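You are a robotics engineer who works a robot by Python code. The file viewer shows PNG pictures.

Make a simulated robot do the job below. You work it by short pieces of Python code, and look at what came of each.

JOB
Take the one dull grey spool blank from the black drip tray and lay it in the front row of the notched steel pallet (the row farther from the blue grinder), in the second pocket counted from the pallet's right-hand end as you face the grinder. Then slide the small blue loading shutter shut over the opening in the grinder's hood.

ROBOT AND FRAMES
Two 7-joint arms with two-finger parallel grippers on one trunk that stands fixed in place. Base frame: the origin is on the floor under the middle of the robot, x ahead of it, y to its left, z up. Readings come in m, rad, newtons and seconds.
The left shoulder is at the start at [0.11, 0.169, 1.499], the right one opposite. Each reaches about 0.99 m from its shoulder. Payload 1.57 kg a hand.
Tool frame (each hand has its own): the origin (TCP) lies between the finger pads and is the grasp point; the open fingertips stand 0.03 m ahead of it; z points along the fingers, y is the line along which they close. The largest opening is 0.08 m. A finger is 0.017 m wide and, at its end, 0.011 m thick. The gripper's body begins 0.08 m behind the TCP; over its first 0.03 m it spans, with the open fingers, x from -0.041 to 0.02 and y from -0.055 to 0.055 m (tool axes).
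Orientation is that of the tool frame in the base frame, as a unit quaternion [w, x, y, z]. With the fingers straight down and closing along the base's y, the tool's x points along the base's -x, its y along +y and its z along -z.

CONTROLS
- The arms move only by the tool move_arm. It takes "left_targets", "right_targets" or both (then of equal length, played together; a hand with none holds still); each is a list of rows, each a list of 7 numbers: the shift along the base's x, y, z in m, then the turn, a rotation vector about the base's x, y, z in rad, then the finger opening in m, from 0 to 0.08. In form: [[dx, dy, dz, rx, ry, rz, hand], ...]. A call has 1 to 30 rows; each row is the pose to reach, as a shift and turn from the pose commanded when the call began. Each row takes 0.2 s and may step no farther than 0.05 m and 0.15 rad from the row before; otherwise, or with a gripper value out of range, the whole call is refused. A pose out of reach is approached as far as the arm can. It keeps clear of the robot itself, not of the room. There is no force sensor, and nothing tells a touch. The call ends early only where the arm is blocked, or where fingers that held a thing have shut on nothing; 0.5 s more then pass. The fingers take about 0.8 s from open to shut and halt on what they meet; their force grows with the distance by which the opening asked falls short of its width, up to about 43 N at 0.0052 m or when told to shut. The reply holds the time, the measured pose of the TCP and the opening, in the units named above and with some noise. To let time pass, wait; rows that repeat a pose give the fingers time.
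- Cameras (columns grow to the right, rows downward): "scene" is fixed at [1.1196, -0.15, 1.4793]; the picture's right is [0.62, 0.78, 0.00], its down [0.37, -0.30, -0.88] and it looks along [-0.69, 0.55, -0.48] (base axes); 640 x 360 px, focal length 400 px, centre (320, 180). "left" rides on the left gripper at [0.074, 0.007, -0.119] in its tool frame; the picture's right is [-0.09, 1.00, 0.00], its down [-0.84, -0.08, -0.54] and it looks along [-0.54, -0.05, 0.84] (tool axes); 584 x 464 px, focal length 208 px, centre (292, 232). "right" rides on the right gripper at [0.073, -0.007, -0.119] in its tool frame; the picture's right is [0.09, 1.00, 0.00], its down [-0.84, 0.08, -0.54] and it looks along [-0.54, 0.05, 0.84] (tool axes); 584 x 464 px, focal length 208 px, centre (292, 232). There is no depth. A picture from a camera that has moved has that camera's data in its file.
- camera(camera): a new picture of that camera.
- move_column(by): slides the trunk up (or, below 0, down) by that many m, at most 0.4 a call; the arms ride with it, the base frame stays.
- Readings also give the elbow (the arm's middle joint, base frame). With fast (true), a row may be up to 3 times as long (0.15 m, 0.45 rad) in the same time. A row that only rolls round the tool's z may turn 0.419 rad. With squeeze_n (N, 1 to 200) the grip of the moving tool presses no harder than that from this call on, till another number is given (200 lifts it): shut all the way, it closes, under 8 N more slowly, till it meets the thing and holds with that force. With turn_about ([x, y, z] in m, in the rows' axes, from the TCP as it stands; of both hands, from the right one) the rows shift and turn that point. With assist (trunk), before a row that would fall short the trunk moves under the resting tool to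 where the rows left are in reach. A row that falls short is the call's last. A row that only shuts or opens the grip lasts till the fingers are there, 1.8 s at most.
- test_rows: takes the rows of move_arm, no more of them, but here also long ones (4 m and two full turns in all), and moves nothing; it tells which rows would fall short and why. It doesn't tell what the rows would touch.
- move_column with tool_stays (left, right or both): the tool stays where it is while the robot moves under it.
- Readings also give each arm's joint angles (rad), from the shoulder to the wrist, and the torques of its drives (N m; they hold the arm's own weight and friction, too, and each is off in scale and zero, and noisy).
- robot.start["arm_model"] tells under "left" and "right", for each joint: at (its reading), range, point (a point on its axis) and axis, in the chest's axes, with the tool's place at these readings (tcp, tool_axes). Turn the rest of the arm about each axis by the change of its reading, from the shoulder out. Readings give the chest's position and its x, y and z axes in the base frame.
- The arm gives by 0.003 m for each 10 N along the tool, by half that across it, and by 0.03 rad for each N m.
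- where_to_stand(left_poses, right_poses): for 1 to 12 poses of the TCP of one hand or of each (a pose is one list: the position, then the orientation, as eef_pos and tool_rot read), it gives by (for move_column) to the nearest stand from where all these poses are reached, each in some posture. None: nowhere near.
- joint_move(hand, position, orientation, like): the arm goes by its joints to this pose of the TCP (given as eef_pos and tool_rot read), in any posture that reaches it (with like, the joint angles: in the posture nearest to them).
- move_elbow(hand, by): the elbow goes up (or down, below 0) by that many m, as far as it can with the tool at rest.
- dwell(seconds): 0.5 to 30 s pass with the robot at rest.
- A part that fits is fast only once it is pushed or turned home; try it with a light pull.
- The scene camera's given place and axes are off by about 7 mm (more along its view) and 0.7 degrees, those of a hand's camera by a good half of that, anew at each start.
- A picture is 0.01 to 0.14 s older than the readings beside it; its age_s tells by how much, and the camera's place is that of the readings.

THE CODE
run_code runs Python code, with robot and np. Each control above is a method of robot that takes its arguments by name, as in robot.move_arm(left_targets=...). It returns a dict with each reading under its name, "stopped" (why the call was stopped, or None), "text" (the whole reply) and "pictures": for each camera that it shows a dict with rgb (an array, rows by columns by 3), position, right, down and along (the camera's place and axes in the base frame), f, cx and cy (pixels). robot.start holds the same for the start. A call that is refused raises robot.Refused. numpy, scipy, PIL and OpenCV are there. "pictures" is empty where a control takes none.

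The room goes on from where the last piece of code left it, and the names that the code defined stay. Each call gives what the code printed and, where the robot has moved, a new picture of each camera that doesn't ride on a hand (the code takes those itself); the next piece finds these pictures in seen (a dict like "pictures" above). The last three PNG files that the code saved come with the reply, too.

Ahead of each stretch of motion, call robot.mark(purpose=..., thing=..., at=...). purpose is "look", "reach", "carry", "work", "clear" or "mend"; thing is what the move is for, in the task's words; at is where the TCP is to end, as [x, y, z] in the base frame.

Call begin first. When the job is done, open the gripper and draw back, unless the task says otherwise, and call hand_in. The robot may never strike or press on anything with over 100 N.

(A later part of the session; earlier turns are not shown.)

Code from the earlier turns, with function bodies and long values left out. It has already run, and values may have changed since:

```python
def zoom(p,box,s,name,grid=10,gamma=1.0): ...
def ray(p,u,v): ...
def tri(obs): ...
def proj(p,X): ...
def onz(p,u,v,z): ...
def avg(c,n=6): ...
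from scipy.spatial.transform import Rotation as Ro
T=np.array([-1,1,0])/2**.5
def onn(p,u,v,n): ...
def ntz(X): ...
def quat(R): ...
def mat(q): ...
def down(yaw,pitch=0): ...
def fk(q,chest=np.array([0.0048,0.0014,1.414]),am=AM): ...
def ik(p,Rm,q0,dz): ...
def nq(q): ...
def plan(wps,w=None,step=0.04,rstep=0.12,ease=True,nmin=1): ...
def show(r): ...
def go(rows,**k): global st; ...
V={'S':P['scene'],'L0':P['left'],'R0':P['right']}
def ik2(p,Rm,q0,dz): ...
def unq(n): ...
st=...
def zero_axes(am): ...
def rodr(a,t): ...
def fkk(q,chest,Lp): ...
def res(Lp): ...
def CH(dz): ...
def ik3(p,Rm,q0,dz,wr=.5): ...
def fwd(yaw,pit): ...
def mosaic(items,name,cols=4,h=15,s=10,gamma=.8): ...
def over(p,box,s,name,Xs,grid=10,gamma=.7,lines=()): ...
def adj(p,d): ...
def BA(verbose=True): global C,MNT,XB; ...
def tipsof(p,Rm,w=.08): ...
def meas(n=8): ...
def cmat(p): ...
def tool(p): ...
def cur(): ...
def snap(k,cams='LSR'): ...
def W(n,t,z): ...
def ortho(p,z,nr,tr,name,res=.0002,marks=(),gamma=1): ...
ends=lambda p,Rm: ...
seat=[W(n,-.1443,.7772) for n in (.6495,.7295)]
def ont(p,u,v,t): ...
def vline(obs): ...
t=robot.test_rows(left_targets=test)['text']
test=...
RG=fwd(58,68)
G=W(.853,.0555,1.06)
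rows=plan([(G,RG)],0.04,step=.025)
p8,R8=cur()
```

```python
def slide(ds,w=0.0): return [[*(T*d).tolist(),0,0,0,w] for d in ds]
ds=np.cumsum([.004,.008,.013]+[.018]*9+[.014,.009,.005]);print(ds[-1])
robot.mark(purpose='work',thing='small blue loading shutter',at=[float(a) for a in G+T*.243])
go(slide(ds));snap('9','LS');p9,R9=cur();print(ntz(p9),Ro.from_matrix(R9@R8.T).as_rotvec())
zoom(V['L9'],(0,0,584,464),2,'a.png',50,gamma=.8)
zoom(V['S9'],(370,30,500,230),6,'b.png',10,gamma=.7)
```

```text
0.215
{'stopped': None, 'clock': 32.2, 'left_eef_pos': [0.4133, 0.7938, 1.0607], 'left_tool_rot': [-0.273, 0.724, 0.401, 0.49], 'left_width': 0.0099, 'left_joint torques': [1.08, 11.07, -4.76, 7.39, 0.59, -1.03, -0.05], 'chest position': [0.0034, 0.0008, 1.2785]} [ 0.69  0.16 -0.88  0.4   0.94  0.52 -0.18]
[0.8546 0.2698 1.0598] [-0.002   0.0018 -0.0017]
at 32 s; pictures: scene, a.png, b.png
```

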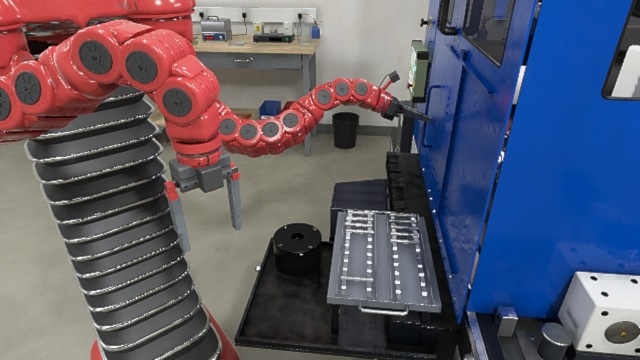

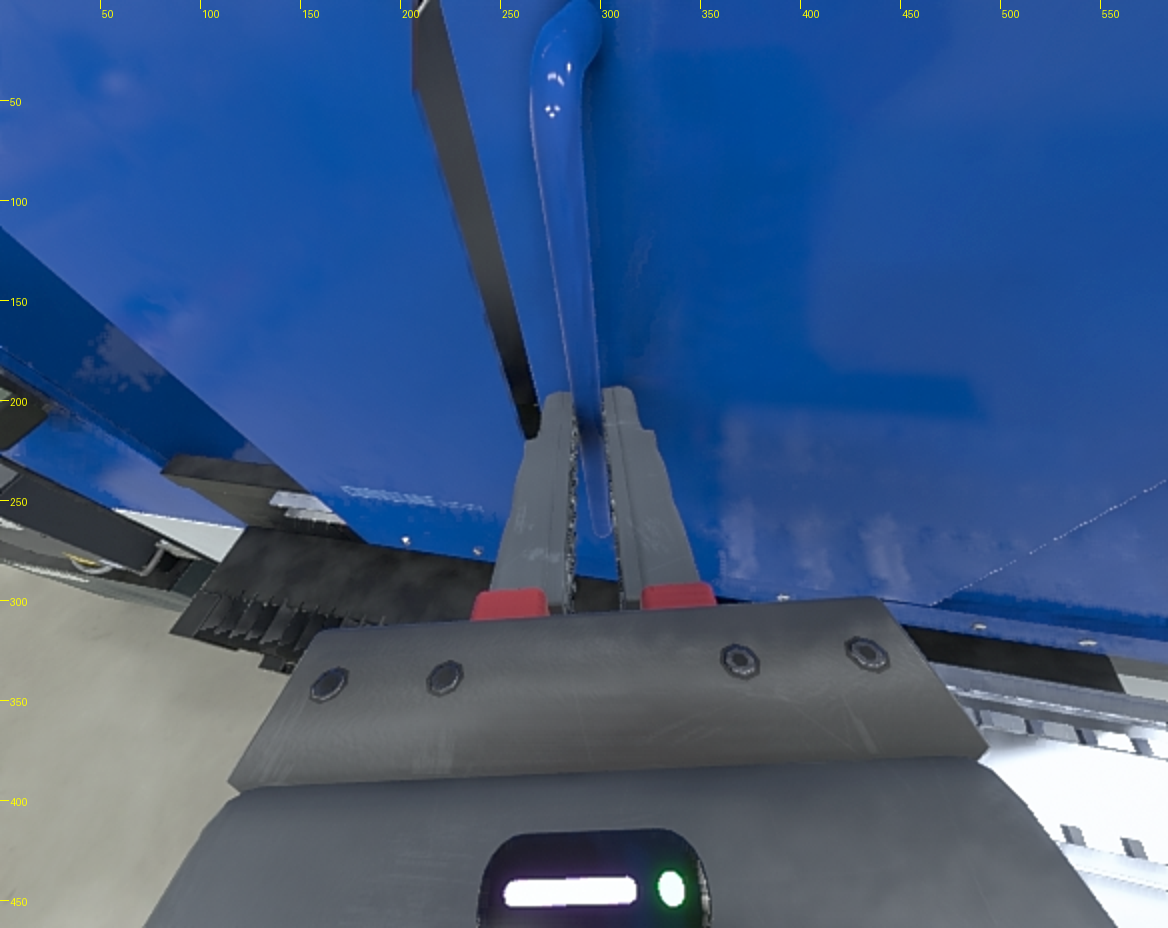

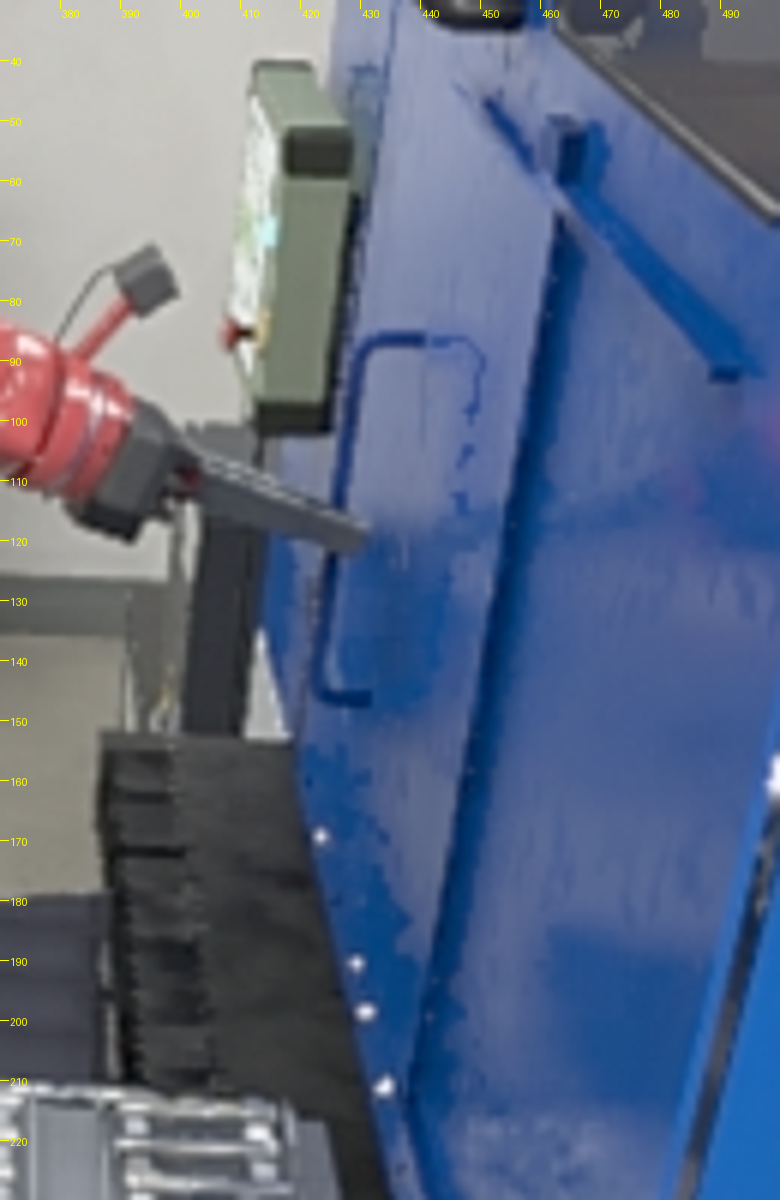

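```python
print('open left',vline([(C['L7'],1,47),(C['L7'],160,218),(C['L9'],207,45),(C['L9'],262,215),(C['L8'],1,107),(C['L8'],158,245)]),'shutter edge',ntz(onn(C['L9'],221,2,.899)),ntz(onn(C['L9'],269,197,.899)))
robot.mark(purpose='work',thing='small blue loading shutter',at=[float(a) for a in G+T*.243])
tot=0;tip9=p9+R9[:,2]*.017
for ds in [[.005,.010,.015,.019]]+[[.004]]*5:
    go(slide(ds));tot+=ds[-1];p,Rm=cur();lag=tot-(p+Rm[:,2]*.017-tip9)@T
    print(round(tot,4),ntz(p),'lag',round(lag,4))
    if lag>.0017 or st['stopped'] or st['left_width']>.0115 or abs(st['left_joint torques'][0])>9: break
snap('10','LS')
zoom(V['L10'],(0,0,584,464),2,'a.png',50,gamma=.8)
zoom(V['S10'],(370,30,500,230),6,'b.png',10,gamma=.7)
```

```text
open left (array([0.9145, 0.3256]), array([ 0.0002, -0.0018, -0.0002,  0.0008,  0.0004,  0.0007])) shutter edge [0.899 0.304 1.157] [0.899  0.3039 1.037 ]
{'stopped': None, 'clock': 33.6, 'left_eef_pos': [0.4007, 0.8069, 1.06], 'left_tool_rot': [-0.271, 0.726, 0.4, 0.49], 'left_width': 0.0099, 'left_joint torques': [2.54, 7.89, -2.64, 6.54, -0.02, -0.5, -0.04], 'chest position': [0.0038, 0.0008, 1.2787]} [ 0.71  0.17 -0.87  0.38  0.96  0.52 -0.19]
0.019 [0.8544 0.2878 1.0592] lag 0.0011
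{'stopped': None, 'clock': 34.2, 'left_eef_pos': [0.3989, 0.8101, 1.06], 'left_tool_rot': [-0.271, 0.726, 0.4, 0.49], 'left_width': 0.0099, 'left_joint torques': [2.53, 5.58, -1.42, 2.78, -0.12, 0.6, 0.02], 'chest position': [0.0039, 0.0012, 1.28]} [ 0.71  0.18 -0.86  0.37  0.97  0.52 -0.19]
0.023 [0.8544 0.2918 1.0598] lag 0.001
{'stopped': None, 'clock': 35.0, 'left_eef_pos': [0.396, 0.8127, 1.0584], 'left_tool_rot': [-0.272, 0.725, 0.401, 0.489], 'left_width': 0.0099, 'left_joint torques': [2.74, 6.89, -1.72, 6.76, -0.37, 0.01, 0.03], 'chest position': [0.0038, 0.0009, 1.28]} [ 0.72  0.18 -0.86  0.37  0.97  0.52 -0.19]
0.027 [0.8552 0.2955 1.06  ] lag 0.0013
{'stopped': None, 'clock': 35.6, 'left_eef_pos': [0.3922, 0.8162, 1.0606], 'left_tool_rot': [-0.273, 0.725, 0.401, 0.49], 'left_width': 0.0099, 'left_joint torques': [2.91, 3.95, -0.22, 0.65, -0.47, 1.27, 0.01], 'chest position': [0.0041, 0.0015, 1.2801]} [ 0.72  0.18 -0.86  0.36  0.97  0.52 -0.19]
0.031 [0.8537 0.3011 1.0597] lag -0.0003
{'stopped': None, 'clock': 36.3, 'left_eef_pos': [0.3921, 0.8162, 1.0606], 'left_tool_rot': [-0.271, 0.725, 0.4, 0.49], 'left_width': 0.0099, 'left_joint torques': [6.21, 7.86, 2.64, 9.63, -1.32, -2.2, 0.08], 'chest position': [0.005, 0.0024, 1.2778]} [ 0.72  0.19 -0.85  0.36  0.98  0.52 -0.19]
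0.035 [0.8549 0.3012 1.06  ] lag 0.0036
at 36 s; pictures: scene, a.png, b.png
```

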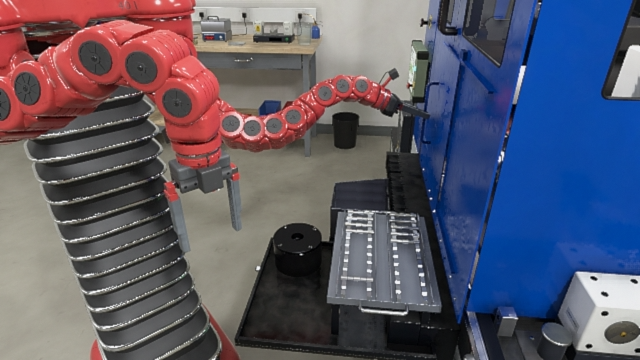

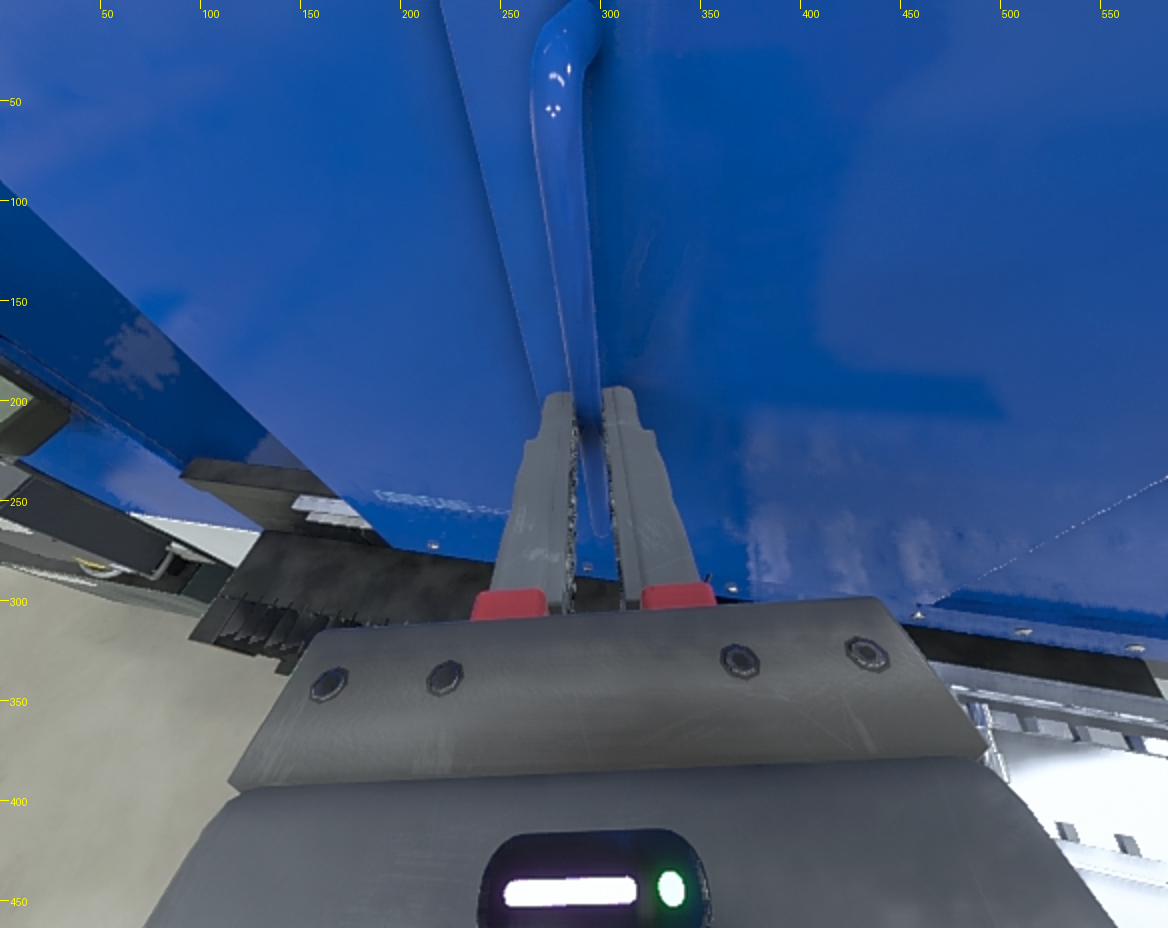

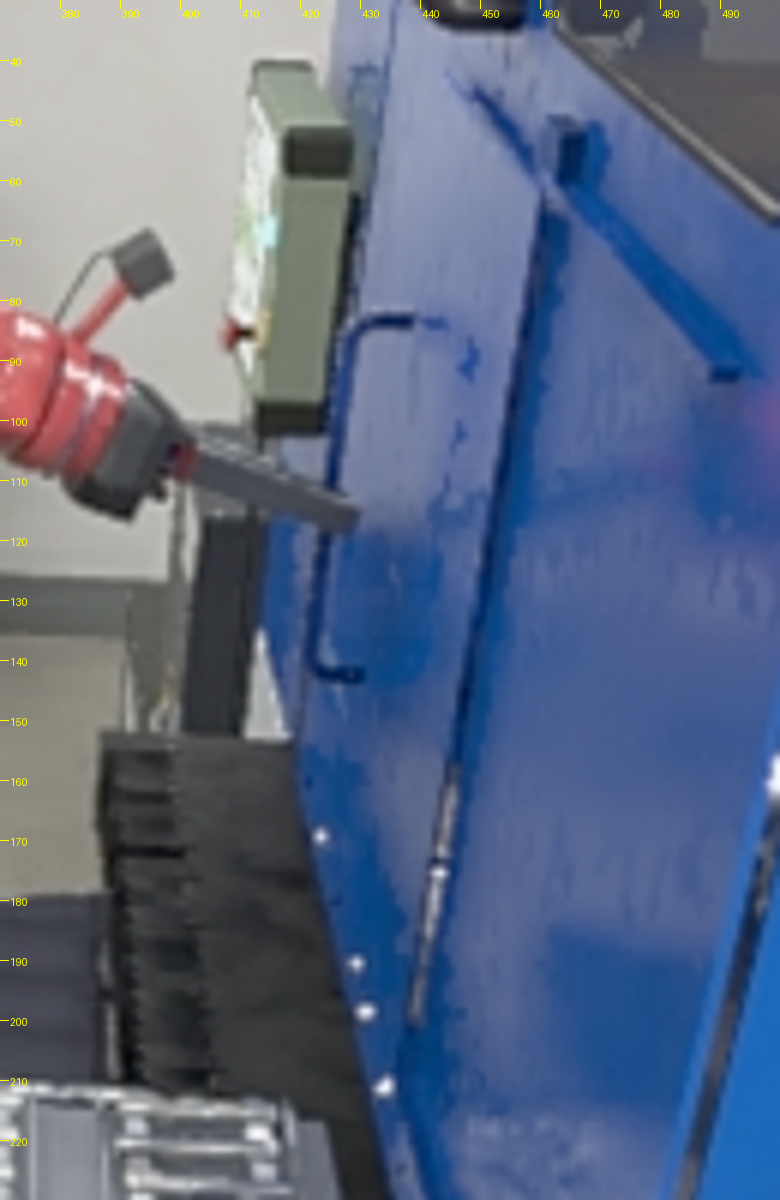

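```python
p10,R10=cur()
back=plan([(p10-R10[:,2]*.05,R10),(p10-R10[:,2]*.125-T*.04,R10)],(0.04,0.06),step=.03)
rows=[[0,0,0,0,0,0,.04]]+back
t=robot.test_rows(left_targets=rows)['text'];print(t)
if 'every row' in t:
    robot.mark(purpose='clear',thing='small blue loading shutter',at=[float(a) for a in p10+back[-1][:3]])
    go(rows);snap('11');print(ntz(cur()[0]))
    zoom(V['L11'],(0,0,584,464),2,'a.png',50,gamma=.8)
    zoom(V['S11'],(370,30,500,230),6,'b.png',10,gamma=.7)
    over(C['R11'],(400,60,584,240),6,'c.png',seat)
```

```text
every row is in reach
{'stopped': None, 'clock': 38.8, 'left_eef_pos': [0.3555, 0.6922, 1.1052], 'left_tool_rot': [-0.273, 0.724, 0.399, 0.493], 'left_width': 0.0605, 'left_joint torques': [-0.09, 9.5, -1.37, 0.84, 1.25, -0.57, 0.04], 'chest position': [0.0035, 0.0003, 1.279]} [ 0.5   0.09 -0.82  0.93  0.9   0.78 -0.27]
[0.7403 0.2373 1.1054]
at 39 s; pictures: scene, a.png, b.png, c.png
```

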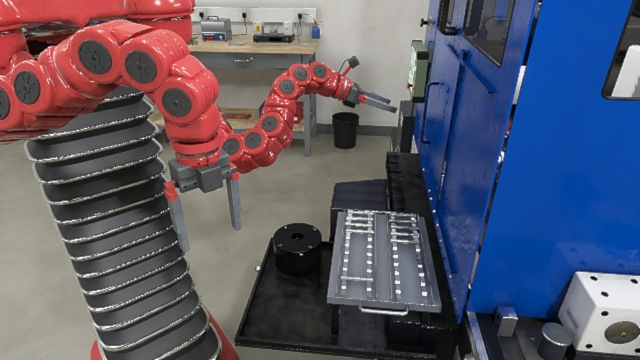

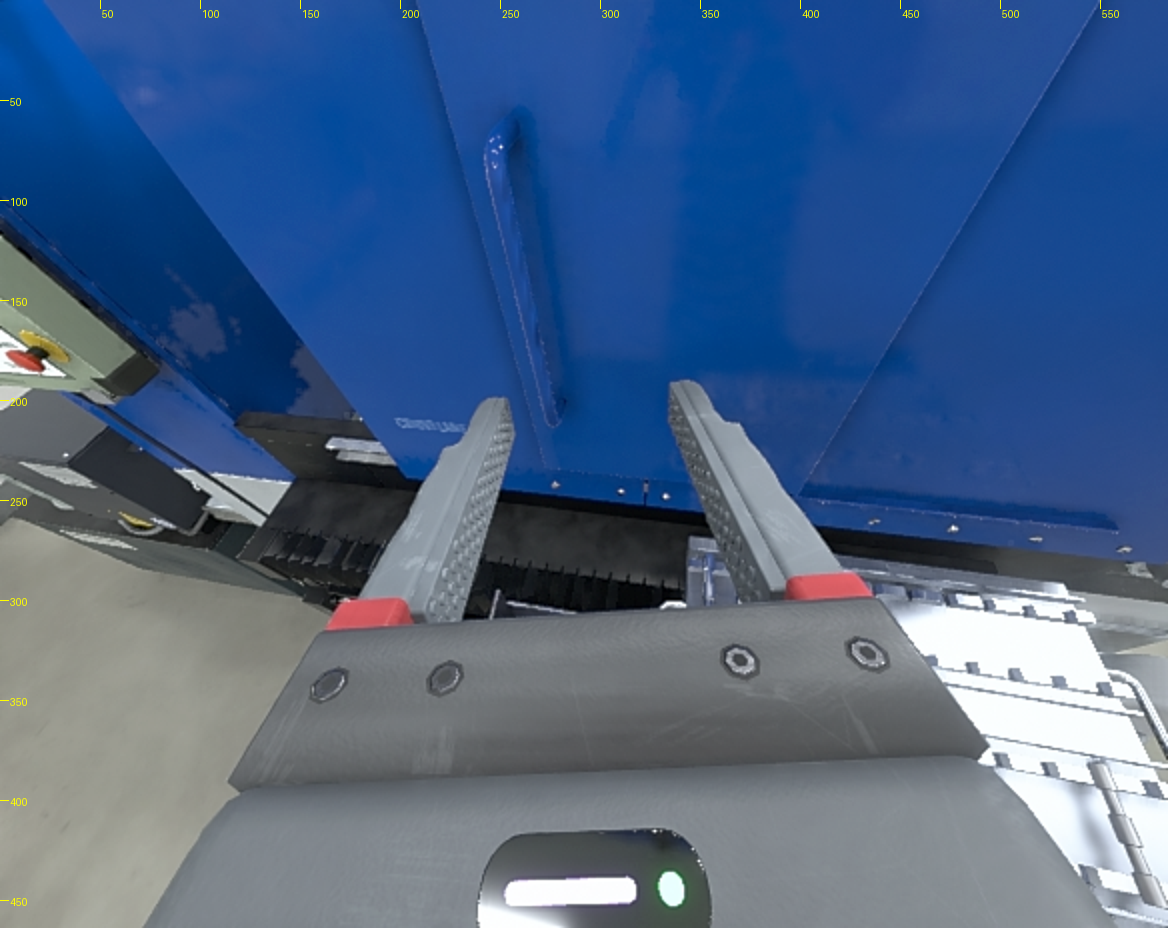

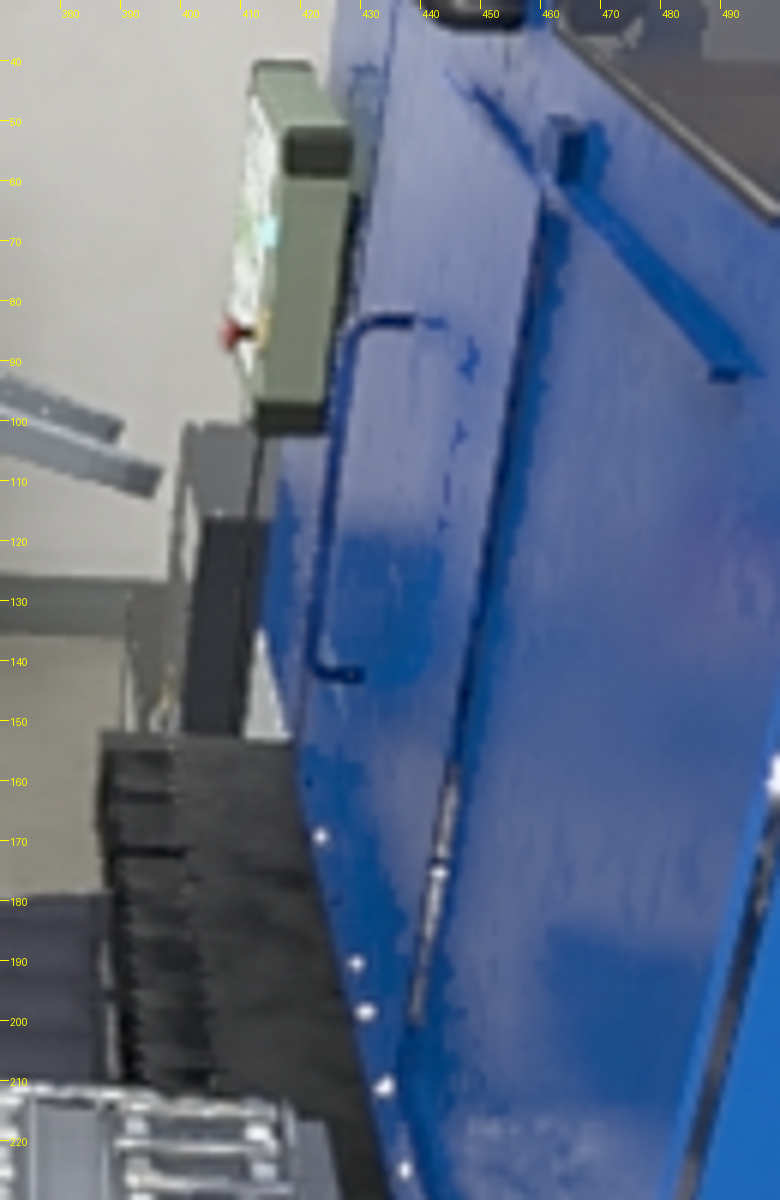

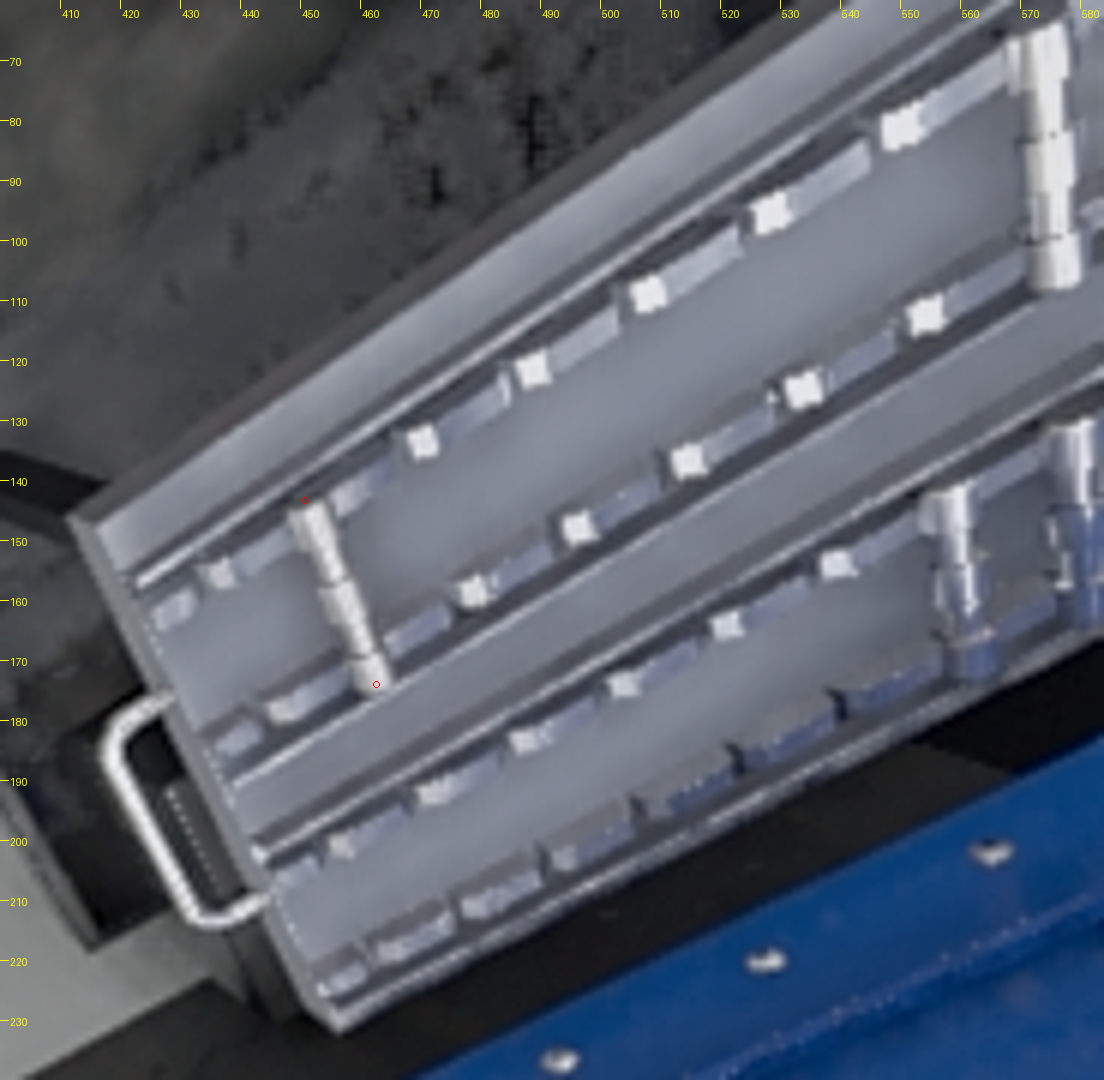

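Request:
hand_in()

```text
Handed in.
```

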